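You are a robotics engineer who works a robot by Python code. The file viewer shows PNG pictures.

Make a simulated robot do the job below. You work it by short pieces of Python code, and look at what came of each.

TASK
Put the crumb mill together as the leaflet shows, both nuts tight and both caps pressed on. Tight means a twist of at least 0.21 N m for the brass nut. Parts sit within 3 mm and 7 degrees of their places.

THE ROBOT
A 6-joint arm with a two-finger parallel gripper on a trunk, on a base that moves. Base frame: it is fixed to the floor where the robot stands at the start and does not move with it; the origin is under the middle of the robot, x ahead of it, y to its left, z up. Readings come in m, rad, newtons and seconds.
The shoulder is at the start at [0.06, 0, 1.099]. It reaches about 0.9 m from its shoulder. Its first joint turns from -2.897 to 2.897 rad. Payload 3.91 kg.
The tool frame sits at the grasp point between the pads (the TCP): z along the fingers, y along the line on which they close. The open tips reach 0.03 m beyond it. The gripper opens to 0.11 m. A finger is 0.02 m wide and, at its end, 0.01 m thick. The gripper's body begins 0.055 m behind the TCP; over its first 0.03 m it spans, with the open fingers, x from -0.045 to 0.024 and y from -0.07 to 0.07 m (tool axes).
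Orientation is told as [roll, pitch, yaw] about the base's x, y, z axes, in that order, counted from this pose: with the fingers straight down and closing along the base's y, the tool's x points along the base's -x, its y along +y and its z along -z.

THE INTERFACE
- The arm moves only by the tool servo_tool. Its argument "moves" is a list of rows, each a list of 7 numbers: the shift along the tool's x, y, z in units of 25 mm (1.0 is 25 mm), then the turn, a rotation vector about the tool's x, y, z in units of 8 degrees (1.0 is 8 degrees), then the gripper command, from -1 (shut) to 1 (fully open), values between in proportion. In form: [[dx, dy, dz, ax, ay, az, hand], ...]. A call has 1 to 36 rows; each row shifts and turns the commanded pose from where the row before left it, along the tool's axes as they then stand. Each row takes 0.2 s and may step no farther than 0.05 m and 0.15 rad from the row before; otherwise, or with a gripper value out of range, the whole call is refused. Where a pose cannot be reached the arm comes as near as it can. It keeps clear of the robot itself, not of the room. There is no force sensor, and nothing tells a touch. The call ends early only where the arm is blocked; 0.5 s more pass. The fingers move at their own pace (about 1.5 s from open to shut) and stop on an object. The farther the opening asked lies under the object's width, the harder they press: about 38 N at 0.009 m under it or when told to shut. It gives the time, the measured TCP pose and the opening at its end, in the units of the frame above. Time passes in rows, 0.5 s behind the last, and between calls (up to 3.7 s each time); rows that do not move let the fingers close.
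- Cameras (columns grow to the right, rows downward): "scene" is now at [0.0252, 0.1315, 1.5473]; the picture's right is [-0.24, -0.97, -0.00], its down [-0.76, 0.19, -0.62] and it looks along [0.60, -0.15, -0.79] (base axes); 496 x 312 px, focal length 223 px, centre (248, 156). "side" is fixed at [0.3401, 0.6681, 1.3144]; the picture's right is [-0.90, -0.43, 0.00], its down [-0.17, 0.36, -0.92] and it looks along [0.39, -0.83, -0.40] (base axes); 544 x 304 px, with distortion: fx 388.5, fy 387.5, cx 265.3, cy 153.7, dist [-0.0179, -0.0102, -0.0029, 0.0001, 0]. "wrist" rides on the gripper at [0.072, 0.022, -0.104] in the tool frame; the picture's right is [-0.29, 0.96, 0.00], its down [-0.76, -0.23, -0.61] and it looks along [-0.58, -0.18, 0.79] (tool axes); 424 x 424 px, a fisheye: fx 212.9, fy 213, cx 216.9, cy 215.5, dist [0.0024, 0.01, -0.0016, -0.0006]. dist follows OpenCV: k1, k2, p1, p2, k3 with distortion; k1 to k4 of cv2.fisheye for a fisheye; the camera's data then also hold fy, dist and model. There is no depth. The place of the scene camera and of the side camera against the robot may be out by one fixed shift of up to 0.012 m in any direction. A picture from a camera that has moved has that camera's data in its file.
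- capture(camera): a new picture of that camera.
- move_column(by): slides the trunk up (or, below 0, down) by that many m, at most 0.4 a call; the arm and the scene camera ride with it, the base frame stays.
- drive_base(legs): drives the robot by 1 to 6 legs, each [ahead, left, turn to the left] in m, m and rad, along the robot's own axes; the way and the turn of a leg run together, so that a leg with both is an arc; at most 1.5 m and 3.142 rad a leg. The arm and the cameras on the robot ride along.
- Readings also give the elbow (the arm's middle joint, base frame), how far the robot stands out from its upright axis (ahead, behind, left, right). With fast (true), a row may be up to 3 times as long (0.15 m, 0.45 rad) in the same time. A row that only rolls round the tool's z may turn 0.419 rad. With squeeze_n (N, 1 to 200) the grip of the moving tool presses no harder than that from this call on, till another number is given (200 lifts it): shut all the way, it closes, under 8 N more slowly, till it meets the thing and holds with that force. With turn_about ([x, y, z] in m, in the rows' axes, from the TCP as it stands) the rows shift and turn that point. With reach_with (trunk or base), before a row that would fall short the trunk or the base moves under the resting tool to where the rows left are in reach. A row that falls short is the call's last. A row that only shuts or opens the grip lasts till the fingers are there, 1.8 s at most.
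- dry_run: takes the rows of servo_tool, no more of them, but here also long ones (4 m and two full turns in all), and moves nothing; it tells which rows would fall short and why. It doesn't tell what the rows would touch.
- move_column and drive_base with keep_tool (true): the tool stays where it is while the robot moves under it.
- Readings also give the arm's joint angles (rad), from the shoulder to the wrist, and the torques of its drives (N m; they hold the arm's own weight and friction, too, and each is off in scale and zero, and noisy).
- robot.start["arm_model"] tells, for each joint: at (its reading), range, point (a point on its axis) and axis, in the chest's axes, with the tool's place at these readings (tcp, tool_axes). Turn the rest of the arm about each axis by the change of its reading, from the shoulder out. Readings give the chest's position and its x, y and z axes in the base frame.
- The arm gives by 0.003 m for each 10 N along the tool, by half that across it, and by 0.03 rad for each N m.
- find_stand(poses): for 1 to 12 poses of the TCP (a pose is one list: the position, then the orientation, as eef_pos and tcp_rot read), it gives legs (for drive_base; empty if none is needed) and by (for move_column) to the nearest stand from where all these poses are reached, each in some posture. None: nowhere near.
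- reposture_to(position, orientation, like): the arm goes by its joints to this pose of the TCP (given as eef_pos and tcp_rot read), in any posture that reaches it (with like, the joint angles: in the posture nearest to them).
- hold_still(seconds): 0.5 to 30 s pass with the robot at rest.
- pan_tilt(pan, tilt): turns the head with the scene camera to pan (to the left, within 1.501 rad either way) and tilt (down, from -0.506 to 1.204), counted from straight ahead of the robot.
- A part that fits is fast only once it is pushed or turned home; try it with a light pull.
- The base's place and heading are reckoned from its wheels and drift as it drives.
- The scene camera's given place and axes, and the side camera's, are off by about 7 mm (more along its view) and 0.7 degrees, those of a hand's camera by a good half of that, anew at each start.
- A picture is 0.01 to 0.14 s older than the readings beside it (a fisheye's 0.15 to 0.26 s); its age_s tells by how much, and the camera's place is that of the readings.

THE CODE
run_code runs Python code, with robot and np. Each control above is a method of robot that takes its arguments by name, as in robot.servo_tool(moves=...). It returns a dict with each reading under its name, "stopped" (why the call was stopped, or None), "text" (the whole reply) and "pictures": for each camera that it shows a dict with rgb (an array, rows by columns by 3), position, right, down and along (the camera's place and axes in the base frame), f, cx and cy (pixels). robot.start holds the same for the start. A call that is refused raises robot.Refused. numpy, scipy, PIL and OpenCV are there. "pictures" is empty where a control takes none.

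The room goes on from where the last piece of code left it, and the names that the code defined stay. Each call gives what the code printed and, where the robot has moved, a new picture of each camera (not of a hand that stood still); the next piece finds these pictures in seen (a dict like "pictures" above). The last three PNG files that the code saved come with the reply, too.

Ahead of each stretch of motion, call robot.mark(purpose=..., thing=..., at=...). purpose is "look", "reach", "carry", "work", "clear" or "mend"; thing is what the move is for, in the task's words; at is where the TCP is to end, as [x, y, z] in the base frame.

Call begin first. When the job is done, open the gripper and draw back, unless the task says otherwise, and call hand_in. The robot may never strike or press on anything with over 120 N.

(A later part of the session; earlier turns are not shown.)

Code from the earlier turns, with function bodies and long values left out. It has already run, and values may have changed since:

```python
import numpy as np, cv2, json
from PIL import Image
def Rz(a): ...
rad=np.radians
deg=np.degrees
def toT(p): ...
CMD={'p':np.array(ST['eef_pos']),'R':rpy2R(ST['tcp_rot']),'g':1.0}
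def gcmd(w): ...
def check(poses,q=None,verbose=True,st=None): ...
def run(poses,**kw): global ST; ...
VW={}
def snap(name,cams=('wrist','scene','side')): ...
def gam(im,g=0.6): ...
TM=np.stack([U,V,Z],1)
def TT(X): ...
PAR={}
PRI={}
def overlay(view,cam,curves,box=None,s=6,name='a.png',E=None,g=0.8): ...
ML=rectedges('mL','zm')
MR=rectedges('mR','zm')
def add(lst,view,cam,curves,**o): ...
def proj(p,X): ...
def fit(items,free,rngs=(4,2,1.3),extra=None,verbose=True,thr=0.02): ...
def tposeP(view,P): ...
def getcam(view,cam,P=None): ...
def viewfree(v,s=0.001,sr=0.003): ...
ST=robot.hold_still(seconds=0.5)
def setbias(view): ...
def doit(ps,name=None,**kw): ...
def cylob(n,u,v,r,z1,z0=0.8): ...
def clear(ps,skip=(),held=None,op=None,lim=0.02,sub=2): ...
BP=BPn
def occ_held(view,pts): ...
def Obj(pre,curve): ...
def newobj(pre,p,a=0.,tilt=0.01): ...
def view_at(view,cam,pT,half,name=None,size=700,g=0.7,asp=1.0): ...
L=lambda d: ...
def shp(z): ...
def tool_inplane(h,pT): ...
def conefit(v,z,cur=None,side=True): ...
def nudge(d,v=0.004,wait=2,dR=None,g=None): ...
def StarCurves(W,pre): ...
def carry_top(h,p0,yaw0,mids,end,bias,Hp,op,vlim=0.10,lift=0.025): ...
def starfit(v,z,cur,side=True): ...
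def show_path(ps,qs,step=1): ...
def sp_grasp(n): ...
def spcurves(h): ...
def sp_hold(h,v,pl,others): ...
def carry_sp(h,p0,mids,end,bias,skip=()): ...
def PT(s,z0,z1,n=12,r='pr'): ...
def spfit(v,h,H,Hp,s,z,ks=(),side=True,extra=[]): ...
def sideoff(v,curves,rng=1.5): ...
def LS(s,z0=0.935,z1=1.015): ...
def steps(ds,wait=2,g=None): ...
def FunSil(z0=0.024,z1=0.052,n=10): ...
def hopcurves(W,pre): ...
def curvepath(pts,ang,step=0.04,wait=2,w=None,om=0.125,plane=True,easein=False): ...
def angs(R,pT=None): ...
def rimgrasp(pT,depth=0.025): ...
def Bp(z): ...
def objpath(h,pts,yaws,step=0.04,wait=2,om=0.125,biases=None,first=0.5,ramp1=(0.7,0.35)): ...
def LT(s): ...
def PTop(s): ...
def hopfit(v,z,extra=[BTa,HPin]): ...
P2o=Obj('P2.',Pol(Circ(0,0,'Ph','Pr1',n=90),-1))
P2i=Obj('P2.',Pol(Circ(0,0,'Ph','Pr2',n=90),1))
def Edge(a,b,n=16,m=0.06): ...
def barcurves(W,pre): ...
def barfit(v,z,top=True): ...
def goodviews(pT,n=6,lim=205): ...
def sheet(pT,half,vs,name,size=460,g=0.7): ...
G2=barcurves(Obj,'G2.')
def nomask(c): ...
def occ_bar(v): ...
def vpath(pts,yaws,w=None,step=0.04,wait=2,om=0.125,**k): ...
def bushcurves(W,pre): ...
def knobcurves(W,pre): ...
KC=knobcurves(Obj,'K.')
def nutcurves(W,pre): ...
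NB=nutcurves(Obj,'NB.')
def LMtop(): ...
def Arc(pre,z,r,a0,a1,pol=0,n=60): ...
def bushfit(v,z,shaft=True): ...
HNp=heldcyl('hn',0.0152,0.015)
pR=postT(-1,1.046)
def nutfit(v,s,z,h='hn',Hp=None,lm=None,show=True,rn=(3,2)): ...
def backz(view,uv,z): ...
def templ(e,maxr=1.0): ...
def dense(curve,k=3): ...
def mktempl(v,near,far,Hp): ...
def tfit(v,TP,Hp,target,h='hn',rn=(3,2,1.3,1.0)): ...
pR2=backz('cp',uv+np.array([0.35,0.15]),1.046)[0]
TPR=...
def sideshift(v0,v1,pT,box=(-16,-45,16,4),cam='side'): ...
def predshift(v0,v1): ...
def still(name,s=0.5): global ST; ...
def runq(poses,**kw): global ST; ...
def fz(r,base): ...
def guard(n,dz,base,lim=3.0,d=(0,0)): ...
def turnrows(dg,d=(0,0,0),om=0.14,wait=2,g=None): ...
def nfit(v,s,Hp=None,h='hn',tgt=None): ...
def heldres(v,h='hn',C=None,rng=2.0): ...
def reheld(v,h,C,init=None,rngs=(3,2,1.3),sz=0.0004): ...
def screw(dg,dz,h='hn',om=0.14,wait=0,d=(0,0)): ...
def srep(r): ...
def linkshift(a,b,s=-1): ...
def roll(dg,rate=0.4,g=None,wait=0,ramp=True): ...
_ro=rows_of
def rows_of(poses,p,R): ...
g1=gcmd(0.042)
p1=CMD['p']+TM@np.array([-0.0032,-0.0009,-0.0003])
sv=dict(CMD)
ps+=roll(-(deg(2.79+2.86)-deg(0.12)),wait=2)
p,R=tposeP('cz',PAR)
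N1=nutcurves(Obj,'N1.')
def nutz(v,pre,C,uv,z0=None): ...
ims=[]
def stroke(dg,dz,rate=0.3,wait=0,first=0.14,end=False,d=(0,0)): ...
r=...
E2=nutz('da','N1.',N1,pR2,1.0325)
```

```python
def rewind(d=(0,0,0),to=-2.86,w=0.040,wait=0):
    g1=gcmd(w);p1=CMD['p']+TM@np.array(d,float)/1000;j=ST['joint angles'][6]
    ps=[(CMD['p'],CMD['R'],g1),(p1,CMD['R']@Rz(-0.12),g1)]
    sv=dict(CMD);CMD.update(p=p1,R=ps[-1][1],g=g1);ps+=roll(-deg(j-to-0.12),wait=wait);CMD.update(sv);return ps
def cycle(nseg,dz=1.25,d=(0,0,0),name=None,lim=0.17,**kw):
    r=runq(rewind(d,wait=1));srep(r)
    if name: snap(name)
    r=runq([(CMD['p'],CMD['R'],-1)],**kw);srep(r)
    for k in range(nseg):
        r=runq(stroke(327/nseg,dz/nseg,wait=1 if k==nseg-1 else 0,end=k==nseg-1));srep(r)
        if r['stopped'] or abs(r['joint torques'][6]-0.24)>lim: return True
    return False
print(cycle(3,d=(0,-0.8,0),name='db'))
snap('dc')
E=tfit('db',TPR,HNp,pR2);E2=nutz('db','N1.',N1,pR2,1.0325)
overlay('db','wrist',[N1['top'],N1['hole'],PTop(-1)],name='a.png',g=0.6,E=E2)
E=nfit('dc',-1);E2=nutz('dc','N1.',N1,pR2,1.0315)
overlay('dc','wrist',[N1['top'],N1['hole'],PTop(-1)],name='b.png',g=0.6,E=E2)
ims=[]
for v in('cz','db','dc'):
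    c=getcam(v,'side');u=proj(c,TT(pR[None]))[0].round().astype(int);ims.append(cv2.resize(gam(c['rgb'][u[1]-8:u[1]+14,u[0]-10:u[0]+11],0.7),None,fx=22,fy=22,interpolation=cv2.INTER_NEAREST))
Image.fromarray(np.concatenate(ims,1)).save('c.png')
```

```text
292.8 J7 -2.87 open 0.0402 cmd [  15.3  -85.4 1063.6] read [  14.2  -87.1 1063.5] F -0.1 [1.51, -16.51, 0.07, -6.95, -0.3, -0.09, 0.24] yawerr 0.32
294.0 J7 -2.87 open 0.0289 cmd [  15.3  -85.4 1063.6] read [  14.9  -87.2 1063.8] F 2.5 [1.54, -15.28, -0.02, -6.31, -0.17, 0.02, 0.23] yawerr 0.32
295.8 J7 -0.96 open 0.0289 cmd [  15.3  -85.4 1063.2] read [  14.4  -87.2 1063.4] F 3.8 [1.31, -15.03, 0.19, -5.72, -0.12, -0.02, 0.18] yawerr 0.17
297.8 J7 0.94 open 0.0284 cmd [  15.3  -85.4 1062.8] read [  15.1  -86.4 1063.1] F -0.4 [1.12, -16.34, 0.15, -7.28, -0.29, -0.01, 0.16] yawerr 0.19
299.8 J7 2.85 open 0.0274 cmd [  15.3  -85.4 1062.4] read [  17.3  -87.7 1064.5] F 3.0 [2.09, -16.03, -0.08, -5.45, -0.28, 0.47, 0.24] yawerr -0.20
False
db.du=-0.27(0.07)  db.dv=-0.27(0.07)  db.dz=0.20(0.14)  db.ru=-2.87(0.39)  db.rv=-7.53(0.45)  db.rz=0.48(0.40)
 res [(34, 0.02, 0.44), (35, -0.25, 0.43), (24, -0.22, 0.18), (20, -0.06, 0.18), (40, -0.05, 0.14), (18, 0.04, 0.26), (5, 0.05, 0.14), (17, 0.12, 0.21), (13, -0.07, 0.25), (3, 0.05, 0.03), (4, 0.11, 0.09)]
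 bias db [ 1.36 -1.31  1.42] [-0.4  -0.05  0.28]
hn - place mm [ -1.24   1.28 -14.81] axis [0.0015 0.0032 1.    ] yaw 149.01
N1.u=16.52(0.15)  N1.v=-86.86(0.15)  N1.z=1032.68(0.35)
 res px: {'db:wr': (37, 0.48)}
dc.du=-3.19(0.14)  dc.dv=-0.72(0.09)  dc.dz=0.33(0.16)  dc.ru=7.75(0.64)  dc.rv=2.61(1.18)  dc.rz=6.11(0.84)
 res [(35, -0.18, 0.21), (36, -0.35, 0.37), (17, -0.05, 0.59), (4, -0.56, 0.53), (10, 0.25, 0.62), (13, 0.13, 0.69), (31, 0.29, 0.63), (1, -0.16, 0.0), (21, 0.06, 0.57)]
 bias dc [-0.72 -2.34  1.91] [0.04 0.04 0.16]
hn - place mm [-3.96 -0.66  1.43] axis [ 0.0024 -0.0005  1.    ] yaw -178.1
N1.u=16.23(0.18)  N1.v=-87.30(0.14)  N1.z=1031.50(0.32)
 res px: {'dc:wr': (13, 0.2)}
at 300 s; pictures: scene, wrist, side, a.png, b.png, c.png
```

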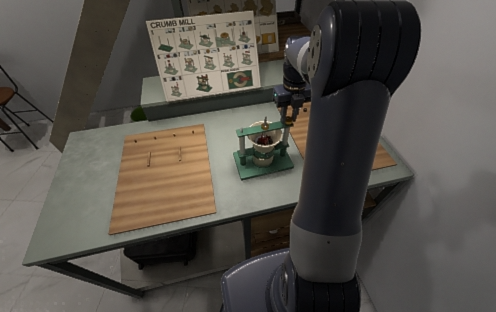

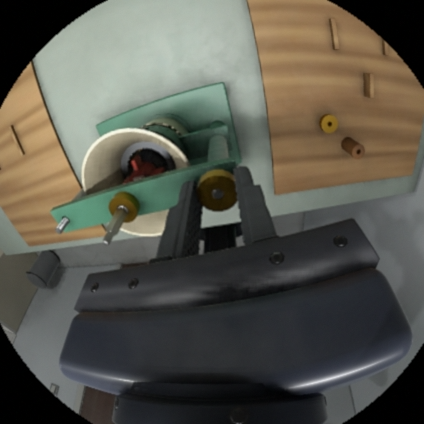

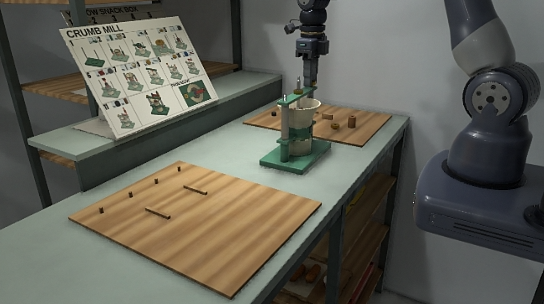

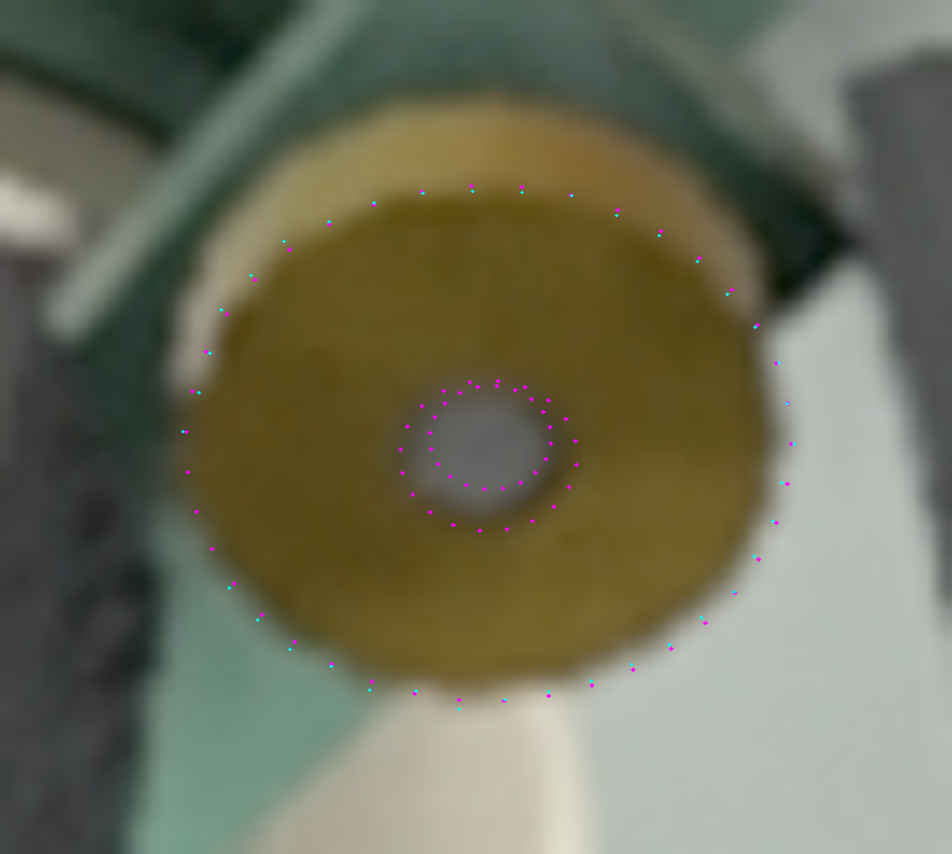

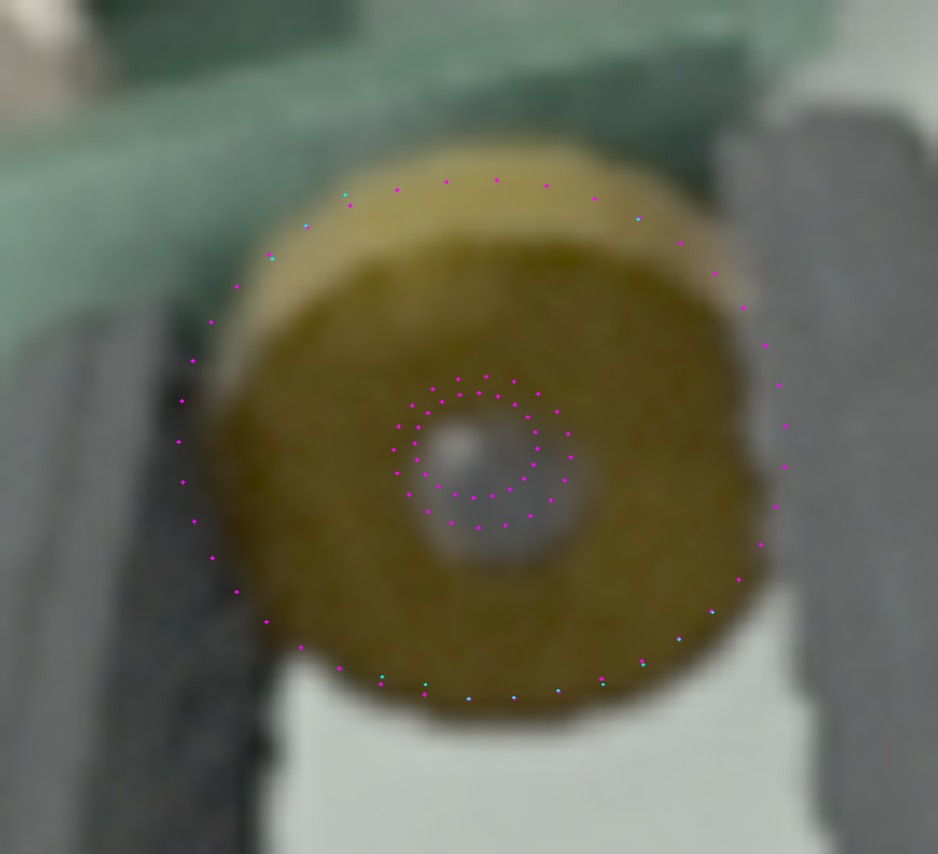

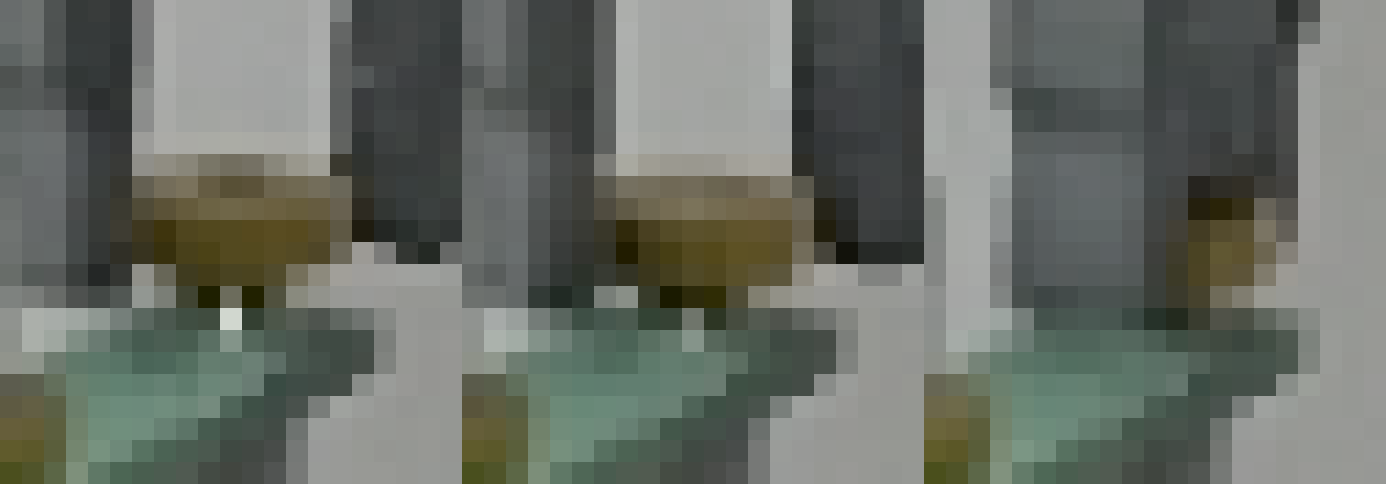

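```python
def millcheck(v,name='a.png',Hp=None):
    VW[v].pop('occ_wrist',None);occ_bar(v);occ_held(v,HNp if Hp is None else Hp)
    ks=viewfree(v,0.003,0.005)
    for k in ks: PAR[k]=0.
    it=[];add(it,v,'wrist',[MR['left'],MR['near'],ML['right'],ML['near'],NB['top'],KC['top']]);E=fit(it,ks,rngs=(5,3,1.5))
    overlay(v,'wrist',[P2o,P2i,MR['left'],MR['near'],ML['right'],ML['near'],NB['top'],KC['top'],PTop(1),PTop(-1)]+L(BP)+[G2[k] for k in('sidept','sidemt','endpt','endmt')],name=name,g=0.7,E=E)
millcheck('dc');millcheck('da','b.png')
print(VW['dc']['st']['chest position'],VW['da']['st']['chest position'],VW['dc']['st']['joint angles'],VW['da']['st']['joint angles'])
d=np.abs(VW['dc']['side']['rgb'].astype(int)-VW['da']['side']['rgb'])[70:185,245:345]
Image.fromarray(cv2.resize(np.clip(d*4,0,255).astype(np.uint8),None,fx=7,fy=7,interpolation=cv2.INTER_NEAREST)).save('c.png')
```

```text
dc.du=1.66(0.83)  dc.dv=-2.73(0.54)  dc.dz=1.24(0.42)  dc.ru=15.12(1.87)  dc.rv=-10.55(2.51)  dc.rz=19.38(1.49)
 res px: {'dc:wr': (138, 0.88)}
da.du=0.48(0.59)  da.dv=-3.75(0.42)  da.dz=0.30(0.25)  da.ru=7.33(1.37)  da.rv=-2.31(1.92)  da.rz=2.82(1.08)
 res px: {'da:wr': (182, 0.21)}
[0.1811, -0.1941, 1.0976] [0.1806, -0.1943, 1.0977] [0.265, 0.602, 0.0, 1.332, 0.0, 1.201, 2.847] [0.264, 0.602, 0.0, 1.328, -0.002, 1.21, 2.85]
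at 300 s; pictures: a.png, b.png, c.png
```

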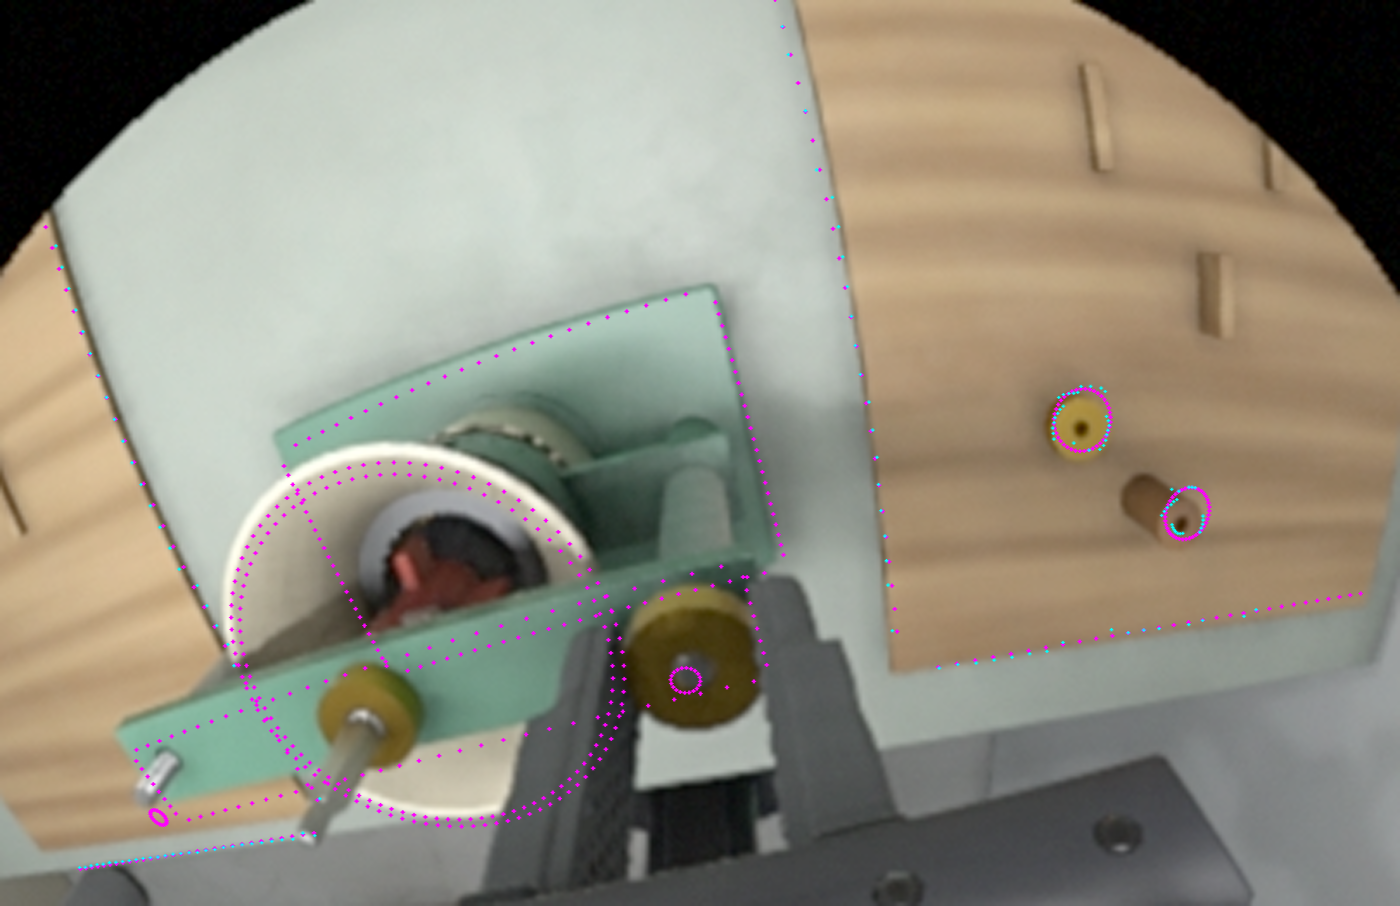

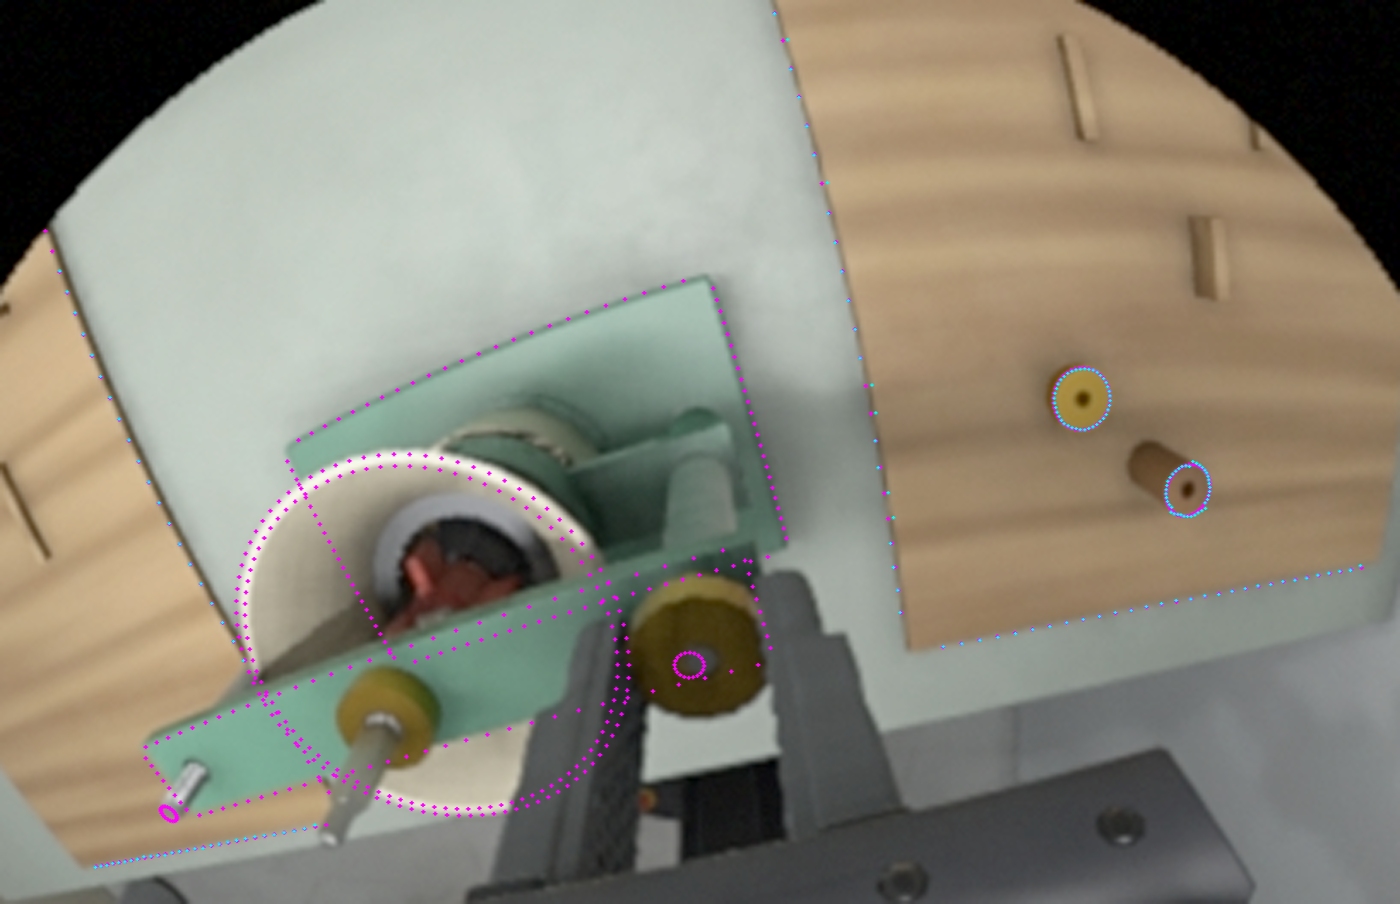

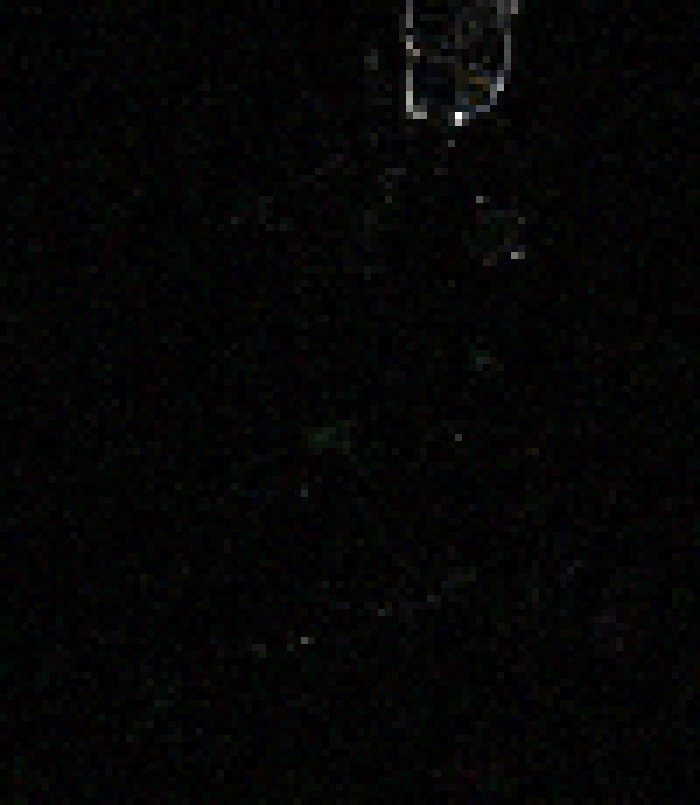

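```python
def cycle(nseg,dz=1.2,d=(0,0,0),name=None,lim=0.15,**kw):
    r=runq(rewind(d,wait=1 if name else 0));srep(r)
    r=runq([(CMD['p'],CMD['R'],-1)],**kw);srep(r)
    if name: snap(name)
    for k in range(nseg):
        r=runq(stroke(327/nseg,dz/nseg,wait=0,end=k==nseg-1));srep(r)
        if r['stopped'] or abs(r['joint torques'][6]-0.23)>lim: return True
    return False
print(cycle(4,name=None))
still('dd')
E=nfit('dd',-1);E2=nutz('dd','N1.',N1,pR2,1.030)
overlay('dd','wrist',[N1['top'],N1['hole'],PTop(-1)],name='b.png',g=0.6,E=E2)
view_at('dd','side',pR+[0,0,0.0],0.03,'c.png',size=600)
```

```text
304.1 J7 -2.87 open 0.0399 cmd [  15.3  -85.4 1062.4] read [  14.8  -86.8 1064.2] F 0.9 [1.45, -15.65, 0.22, -6.98, -0.43, -0.12, 0.22] yawerr 0.10
305.1 J7 -2.87 open 0.0288 cmd [  15.3  -85.4 1062.4] read [  14.7  -87.8 1063.1] F 3.0 [1.69, -15.71, 0.14, -5.67, -0.11, -0.08, 0.17] yawerr 0.33
306.8 J7 -1.44 open 0.0287 cmd [  15.3  -85.4 1062.1] read [  14.8  -87.8 1062.8] F 4.0 [1.06, -14.72, 0.03, -5.88, -0.23, 0.04, 0.26] yawerr -0.02
308.4 J7 -0.01 open 0.0287 cmd [  15.3  -85.4 1061.8] read [  16.7  -86.4 1063. ] F 6.0 [1.19, -14.54, 0.21, -4.82, -0.1, -0.02, 0.22] yawerr -0.15
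310.2 J7 1.42 open 0.0275 cmd [  15.3  -85.4 1061.5] read [  15.5  -85.4 1062.2] F 0.4 [3.09, -16.11, 0.14, -6.94, -0.58, 0.2, 0.16] yawerr -0.16
311.8 J7 2.84 open 0.0274 cmd [  15.3  -85.4 1061.2] read [  16.5  -87.4 1062. ] F 1.8 [2.89, -16.53, 0.05, -5.81, -0.69, 0.47, 0.23] yawerr -0.30
False
t 312.3 open 0.0274 stopped None q [0.267, 0.604, 0.0, 1.333, 0.003, 1.197, 2.845] tau [2.78, -16.66, 0.0, -5.79, -0.75, 0.44, 0.27]
 read T [ 0.0165 -0.0874  1.062 ]
dd.du=-0.00(0.12)  dd.dv=-0.69(0.13)  dd.dz=1.49(0.13)  dd.ru=-0.20(0.68)  dd.rv=-8.35(0.90)  dd.rz=-2.33(0.74)
 res [(47, 0.1, 0.17), (46, 0.09, 0.24), (23, 0.03, 0.18), (30, -0.04, 0.21), (21, -0.07, 0.36), (52, -0.2, 0.3), (30, 0.17, 0.26)]
 bias dd [ 2.45 -2.53  2.84] [-0.23 -0.67 -0.27]
hn - place mm [-0.37 -0.99  1.14] axis [-0.0099  0.0041  0.9999] yaw -178.55
N1.u=16.28(0.18)  N1.v=-87.39(0.16)  N1.z=1030.28(0.33)
 res px: {'dd:wr': (19, 0.25)}
at 312 s; pictures: scene, wrist, side, b.png, c.png
```

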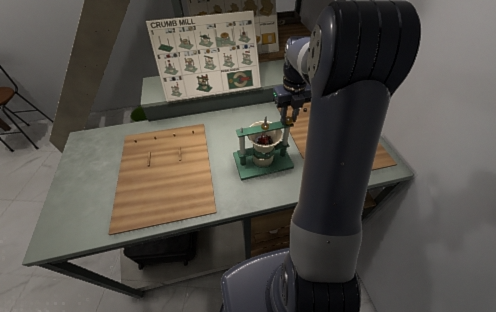

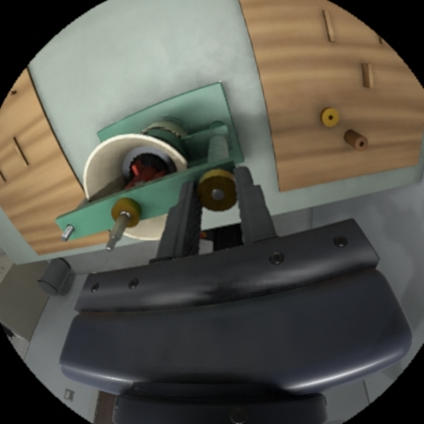

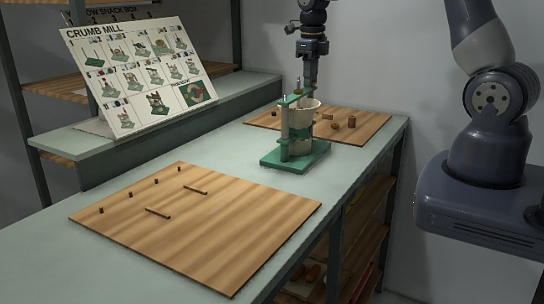

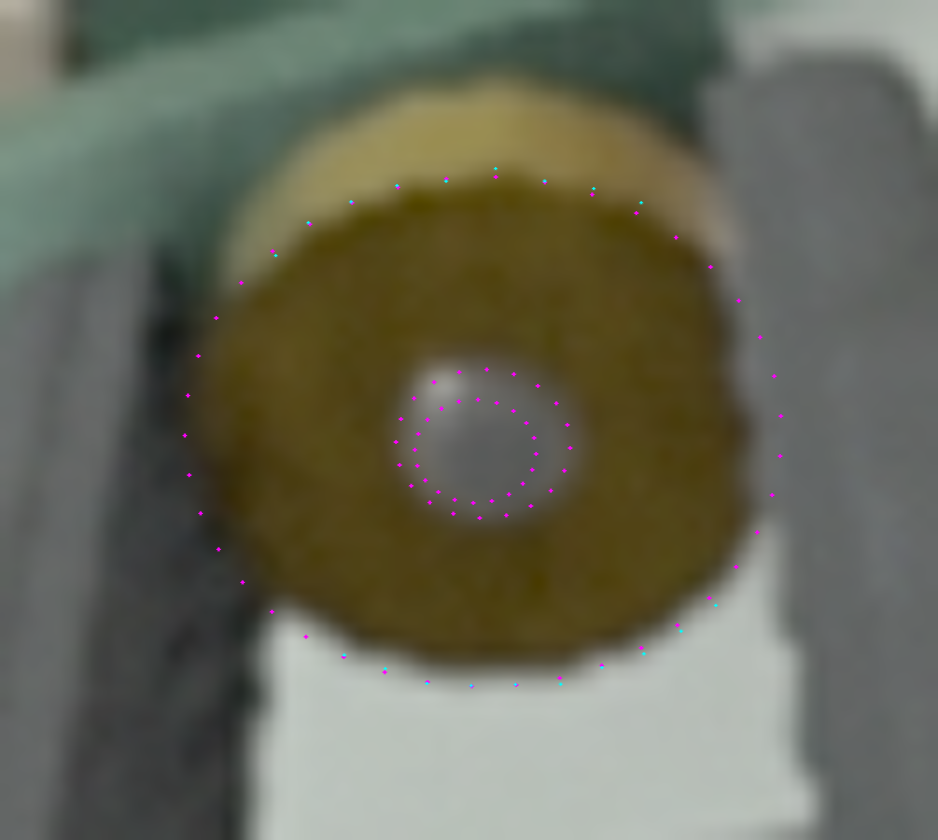

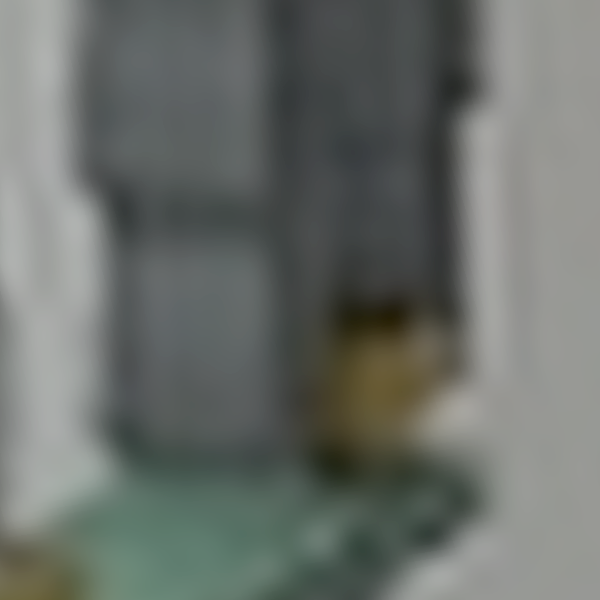

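```python
hit=cycle(7,dz=1.0,d=(0.3,0.2,0));print(hit)
still('de');srep(ST)
E=nfit('de',-1);E2=nutz('de','N1.',N1,pR2,1.0295)
overlay('de','wrist',[N1['top'],N1['hole'],PTop(-1)],name='b.png',g=0.6,E=E2)
view_at('de','side',pR+[0,0,0.0],0.03,'c.png',size=600)
```

```text
316.3 J7 -2.86 open 0.04 cmd [  15.6  -85.2 1061.2] read [  16.6  -86.3 1062.8] F 1.5 [1.65, -15.38, 0.14, -6.88, -0.37, -0.11, 0.21] yawerr -0.06
317.3 J7 -2.86 open 0.0288 cmd [  15.6  -85.2 1061.2] read [  16.4  -87.4 1061.5] F -2.2 [1.32, -16.64, 0.27, -8.08, -0.24, -0.6, 0.24] yawerr 0.17
318.5 J7 -2.04 open 0.0287 cmd [  15.6  -85.2 1061. ] read [  16.4  -87.3 1061.4] F 3.6 [1.36, -15.18, 0.22, -5.77, -0.12, 0.03, 0.18] yawerr -0.15
319.7 J7 -1.23 open 0.0285 cmd [  15.6  -85.2 1060.9] read [  16.5  -87.2 1061.2] F 0.2 [0.97, -16.36, 0.04, -6.87, -0.18, 0.03, 0.24] yawerr 0.09
320.8 J7 -0.41 open 0.0284 cmd [  15.6  -85.2 1060.8] read [  16.6  -87.3 1061. ] F 3.5 [1.2, -14.5, -0.02, -6.32, -0.05, 0.11, 0.21] yawerr -0.12
322.0 J7 0.40 open 0.0274 cmd [  15.6  -85.2 1060.6] read [  14.5  -86.8 1062.1] F 0.1 [1.02, -16.6, 0.22, -6.77, -0.06, -0.09, 0.26] yawerr -0.10
323.2 J7 1.21 open 0.0274 cmd [  15.6  -85.2 1060.5] read [  14.5  -86.8 1062. ] F -0.3 [1.4, -16.45, 0.31, -7.11, 0.08, -0.04, 0.38] yawerr 0.15
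324.3 J7 2.02 open 0.0275 cmd [  15.6  -85.2 1060.3] read [  14.5  -86.8 1061.9] F -0.5 [1.47, -16.41, 0.35, -7.27, 0.01, -0.01, 0.42] yawerr 0.34
True
t 324.8 open 0.0275 stopped None q [0.265, 0.607, 0.0, 1.328, -0.002, 1.206, 2.03] tau [1.22, -16.18, 0.21, -7.39, -0.05, 0.02, 0.38]
 read T [ 0.0145 -0.0868  1.0619]
324.8 J7 2.03 open 0.0275 cmd [  15.6  -85.2 1060.3] read [  14.5  -86.8 1061.9] F -0.4 [1.22, -16.18, 0.21, -7.39, -0.05, 0.02, 0.38] yawerr 0.11
de.du=0.28(0.10)  de.dv=-1.31(0.13)  de.dz=-0.12(0.14)  de.ru=1.08(0.63)  de.rv=-7.86(0.75)  de.rz=4.67(0.59)
 res [(66, 0.31, 0.34), (61, 0.24, 0.25), (22, 0.19, 0.17), (4, 0.06, 0.12), (8, -0.05, 0.11), (14, 0.15, 0.36), (52, -0.14, 0.11), (45, 0.12, 0.22)]
 bias de [ 0.96 -1.44  1.81] [-0.12 -0.07  0.22]
hn - place mm [-1.16 -1.07 -0.73] axis [-0.0037  0.0057  1.    ] yaw -131.47
N1.u=16.22(0.17)  N1.v=-87.05(0.15)  N1.z=1028.93(0.32)
 res px: {'de:wr': (20, 0.27)}
at 325 s; pictures: scene, wrist, side, b.png, c.png
```

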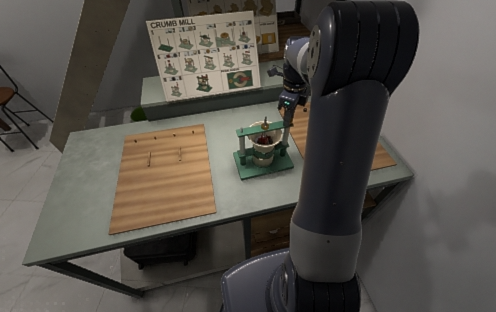

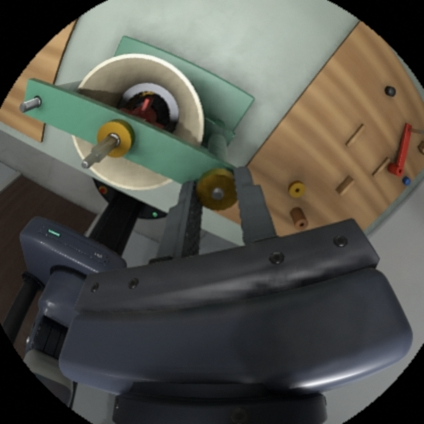

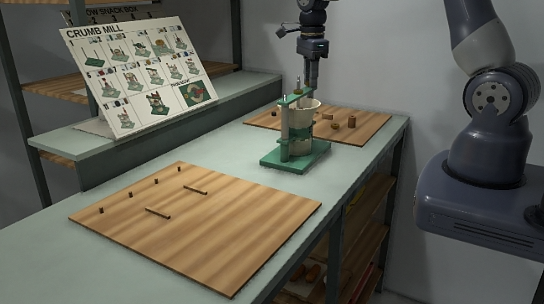

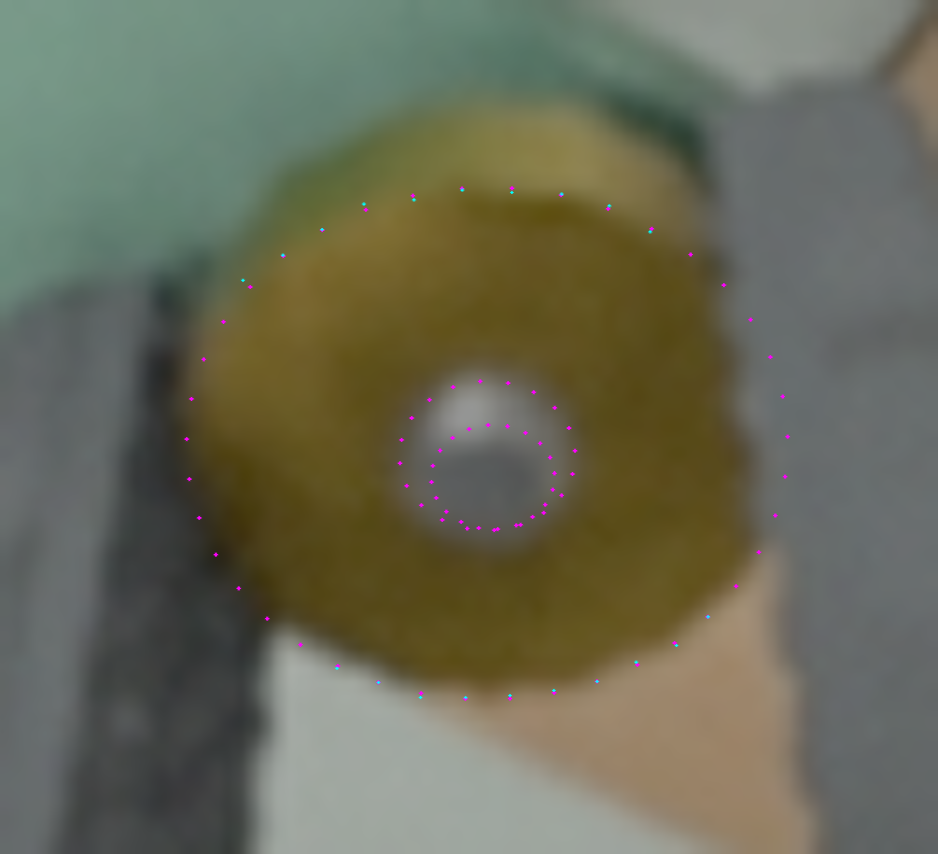

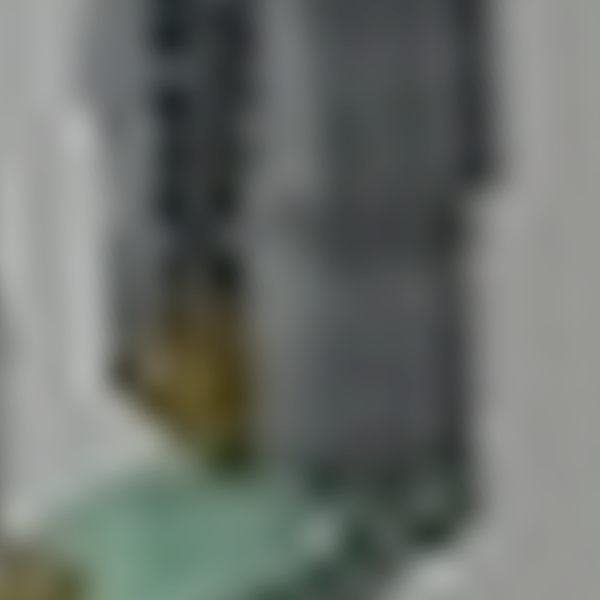

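```python
r=runq([(CMD['p'],CMD['R'],-1)]*2,squeeze_n=34);srep(r)
for k in range(4):
    r=runq(roll(12,rate=0.14,ramp=False));srep(r)
    if r['stopped'] or r['joint torques'][6]-0.22>0.36: break
still('df');srep(ST)
d=np.abs(VW['df']['side']['rgb'].astype(int)-VW['da']['side']['rgb'])[70:185,245:345]
Image.fromarray(cv2.resize(np.clip(d*4,0,255).astype(np.uint8),None,fx=7,fy=7,interpolation=cv2.INTER_NEAREST)).save('c.png')
print([robot.capture(camera='side')['joint torques'][6] for i in range(8)])
```

```text
325.2 J7 2.03 open 0.0271 cmd [  15.6  -85.2 1060.3] read [  14.5  -86.8 1061.9] F 0.2 [1.03, -17.19, 0.23, -6.24, -0.21, -0.25, 0.29] yawerr 0.11
326.0 J7 2.23 open 0.0272 cmd [  15.6  -85.2 1060.3] read [  14.5  -86.8 1061.8] F -0.1 [1.42, -16.46, 0.24, -6.96, 0.1, -0.02, 0.43] yawerr 0.42
326.7 J7 2.44 open 0.0272 cmd [  15.6  -85.2 1060.3] read [  14.5  -86.8 1061.8] F 0.0 [1.67, -16.48, 0.04, -6.89, 0.06, -0.06, 0.49] yawerr 0.39
327.4 J7 2.65 open 0.0272 cmd [  15.6  -85.2 1060.3] read [  14.5  -86.7 1061.8] F 0.1 [1.58, -16.29, 0.18, -7.01, -0.02, 0.03, 0.49] yawerr 0.53
328.1 J7 2.86 open 0.0272 cmd [  15.6  -85.2 1060.3] read [  14.5  -86.7 1061.7] F -0.2 [1.4, -16.61, 0.1, -6.92, -0.08, -0.11, 0.5] yawerr 0.60
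t 328.6 open 0.0272 stopped None q [0.265, 0.607, 0.0, 1.33, -0.002, 1.203, 2.866] tau [1.44, -16.62, 0.17, -6.8, -0.01, -0.08, 0.39]
 read T [ 0.0145 -0.0867  1.0617]
328.6 J7 2.87 open 0.0272 cmd [  15.6  -85.2 1060.3] read [  14.5  -86.7 1061.7] F 0.0 [1.44, -16.62, 0.17, -6.8, -0.01, -0.08, 0.39] yawerr 0.14
Traceback (most recent call last):
  File "code218", line 8, in <module>
    print([robot.capture(camera='side')['joint torques'][6] for i in range(8)])
           ~~~~~~~~~~~~~~~~~~~~~~~~~~~~^^^^^^^^^^^^^^^^^
KeyError: 'joint torques'
at 329 s; pictures: scene, wrist, side, c.png
```

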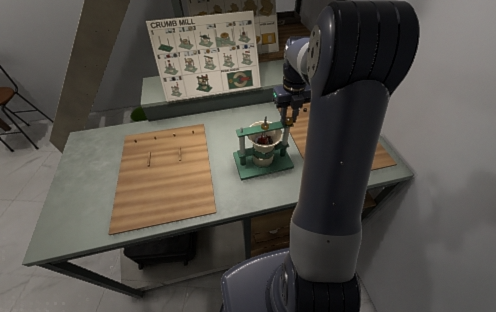

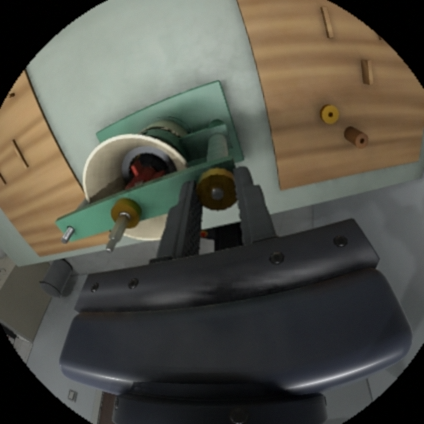

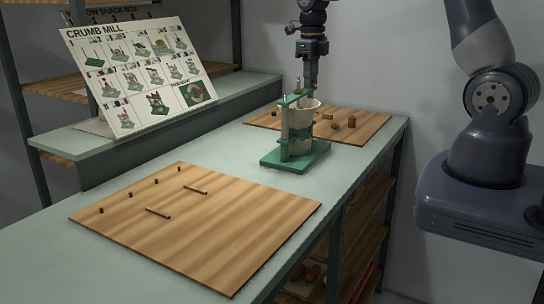

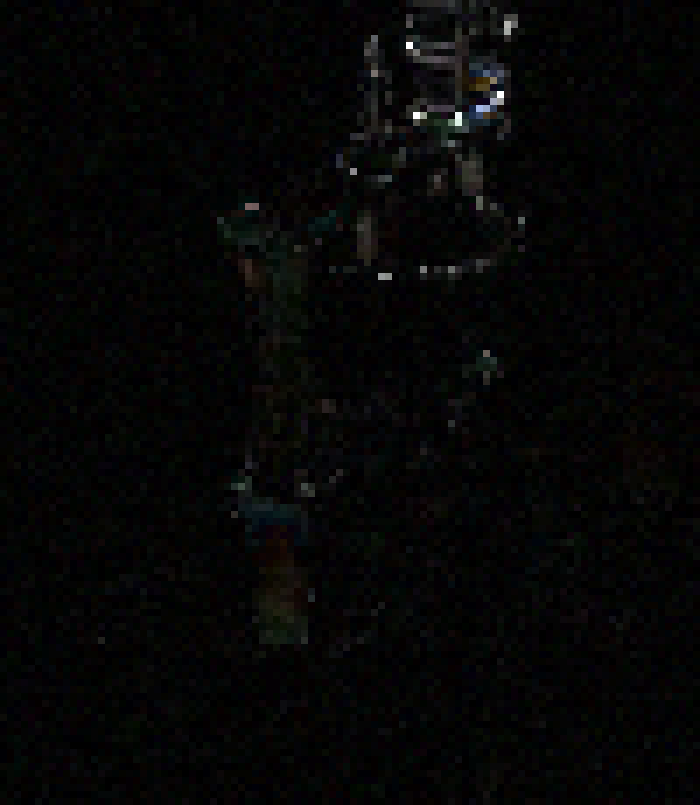

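```python
r=runq(rewind((0,-0.3,0),to=1.45,w=0.037));srep(r)
r=runq([(CMD['p'],CMD['R'],-1)],squeeze_n=200);srep(r)
for k in range(4):
    r=runq(roll(20,rate=0.18,ramp=False));srep(r)
    if r['stopped'] or r['joint torques'][6]-0.22>0.40: break
snap('dg')
```

```text
330.6 J7 1.45 open 0.0368 cmd [  15.6  -85.5 1060.3] read [  15.2  -86.6 1062. ] F 1.0 [1.45, -16.02, 0.19, -6.67, -0.3, -0.12, 0.19] yawerr 0.04
331.1 J7 1.45 open 0.0283 cmd [  15.6  -85.5 1060.3] read [  15.4  -87.  1061.6] F 0.6 [2.08, -15.73, 0.14, -7.12, -0.48, -0.42, 0.28] yawerr -0.02
331.9 J7 1.79 open 0.0283 cmd [  15.6  -85.5 1060.3] read [  15.5  -87.1 1061.6] F 2.7 [1.97, -15.0, 0.03, -6.41, 0.11, 0.18, 0.52] yawerr 0.50
332.6 J7 2.15 open 0.0289 cmd [  15.6  -85.5 1060.3] read [  16.3  -86.3 1062.2] F 3.4 [1.18, -14.94, 0.26, -6.05, -0.13, -0.03, 0.38] yawerr 0.22
333.4 J7 2.48 open 0.0272 cmd [  15.6  -85.5 1060.3] read [  16.1  -86.5 1062.1] F -0.7 [1.89, -16.1, 0.32, -7.62, 0.09, -0.25, 0.88] yawerr 1.31
at 333 s; pictures: scene, wrist, side
```

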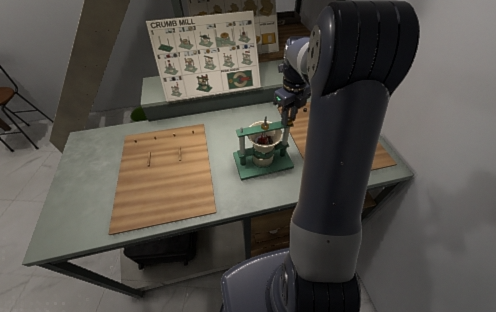

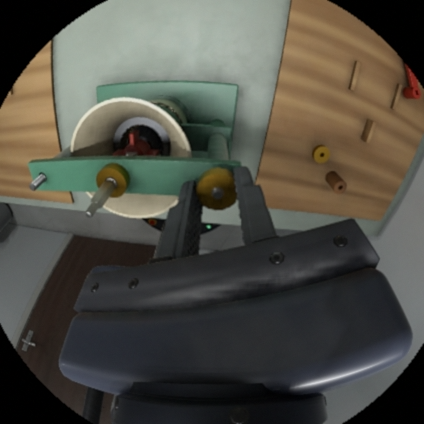

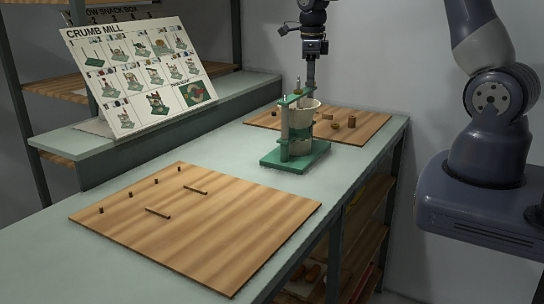

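```python
cylob('nutR',pR[0],pR[1],0.0152,1.0462,1.029)
c0=toT(CMD['p']);nB=np.array([PAR['NB.u'],PAR['NB.v'],PAR['NB.z']])
RT=TM.T@CMD['R'];y0=deg(np.arctan2(-RT[1,0],-RT[0,0]));print(y0)
hov=nB+np.array([-0.0008,0.0024,0.034+0.026])
pts=[c0,c0+[0,-0.001,0.024],c0+[-0.002,-0.03,0.04],[0.008,-0.175,1.075],[0.003,-0.235,1.0],hov+[0,0,0.03],hov]
yaws=[y0,y0+12,y0+35,y0+85,y0+135,6,10]
ps=vpath(pts,yaws,w=[0.046]*7,step=0.04,wait=2,om=0.14)
qs=check(ps);show_path(ps,qs,2);clear(ps,lim=0.025)
```

```text
-158.55368205556954
rows 25 worst ik err 0.0000 q end [ 0.58  0.97  0.    1.2   0.    0.96 -0.76] min [ 0.26  0.57  0.    1.2   0.    0.96 -0.76] max [0.58 0.97 0.   1.32 0.   1.31 2.43] max dq 0.16
0 [ 0.0156 -0.0856  1.0706] head 0.0 tilt 0.0 bear -15.3 [0.26 0.59 0.   1.32 0.   1.22 2.43] 46
2 [ 0.0152 -0.0932  1.0924] head 0.0 tilt 0.0 bear -16.2 [0.28 0.57 0.   1.28 0.   1.28 2.14] 46
4 [ 0.0135 -0.1162  1.1003] head 0.0 tilt 0.0 bear -18.8 [0.33 0.58 0.   1.25 0.   1.31 1.82] 46
6 [ 0.0118 -0.1353  1.0964] head 0.0 tilt 0.0 bear -21.0 [0.36 0.6  0.   1.23 0.   1.31 1.5 ] 46
8 [ 0.01   -0.154   1.0879] head 0.0 tilt 0.0 bear -23.0 [0.4  0.62 0.   1.23 0.   1.29 1.19] 46
10 [ 0.0082 -0.1727  1.0765] head 0.0 tilt 0.0 bear -25.0 [0.43 0.65 0.   1.22 0.   1.27 0.88] 46
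12 [ 0.0066 -0.1923  1.0605] head 0.0 tilt 0.0 bear -27.1 [0.47 0.68 0.   1.21 0.   1.25 0.57] 46
14 [ 0.005  -0.2124  1.0367] head 0.0 tilt 0.0 bear -29.1 [0.51 0.73 0.   1.21 0.   1.2  0.26] 46
16 [ 0.0035 -0.2307  1.008 ] head 0.0 tilt 0.0 bear -30.9 [ 0.54  0.79  0.    1.2   0.    1.15 -0.05] 46
18 [ 0.0016 -0.2455  0.9804] head 0.0 tilt 0.0 bear -32.4 [ 0.56  0.84  0.    1.2   0.    1.1  -0.35] 46
20 [-0.0003 -0.2578  0.9472] head 0.0 tilt 0.0 bear -33.6 [ 0.58  0.91  0.    1.2   0.    1.04 -0.65] 46
22 [-0.0004 -0.2585  0.9084] head 0.0 tilt 0.0 bear -33.6 [ 0.58  0.97  0.    1.2   0.    0.96 -0.76] 46
24 [-0.0004 -0.2585  0.9084] head 0.0 tilt 0.0 bear -33.6 [ 0.58  0.97  0.    1.2   0.    0.96 -0.76] 46
 clear mm: {'fing-nutR': (7.7, 0), 'fing-topbar': (8.8, 0), 'fing-nB': (14.9, 22), 'fing-postR': (18.9, 0), 'fing-lspR': (20.4, 0)}
at 333 s; pictures: none, as the robot has not moved
```

```python
robot.mark(purpose='clear',thing='brass nut',at=[float(x) for x in ps[2][0]])
runq([(CMD['p'],CMD['R'],gcmd(0.046))])
robot.mark(purpose='reach',thing='second brass nut',at=[float(x) for x in TT(nB+[0,0,0.034])])
doit(ps,'dh')
VW['dh'].pop('occ_wrist',None)
it=[];add(it,'dh','wrist',[NB['top'],NB['hole'],MR['left'],MR['near']]+L(KC))
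E=fit(it,viewfree('dh',0.003,0.003),rngs=(5,3,2,1.3));setbias('dh')
p,R=tposeP('dh',PAR);print('nut in tool mm',(R.T@(nB-p)*1000).round(2))
overlay('dh','wrist',[NB['top'],NB['hole']]+L(KC),name='a.png',g=0.6,E=E)
view_at('dh','side',pR+[0,0,-0.005],0.03,'c.png',size=600)
```

```text
t 339.4 open 0.0461 stopped None q [0.583, 0.969, 0.0, 1.204, -0.003, 0.97, -0.761] tau [2.31, -20.8, 0.08, -5.53, -0.31, -0.26, 0.3]
 err(T) mm [-0.1 -0.5  1.5] rot deg [-0.19  0.27  0.18] T [-0.0005 -0.259   0.9099]
dh.du=1.51(0.11)  dh.dv=0.34(0.14)  dh.dz=0.61(0.16)  dh.ru=-0.99(1.71)  dh.rv=1.33(1.57)  dh.rz=-1.85(0.99)
 res px: {'dh:wr': (179, 0.44)}
 bias dh [0.09 0.35 2.41] [-0.14  0.33  0.03]
nut in tool mm [-0.6  -2.74 62.41]
at 339 s; pictures: scene, wrist, side, a.png, c.png
```

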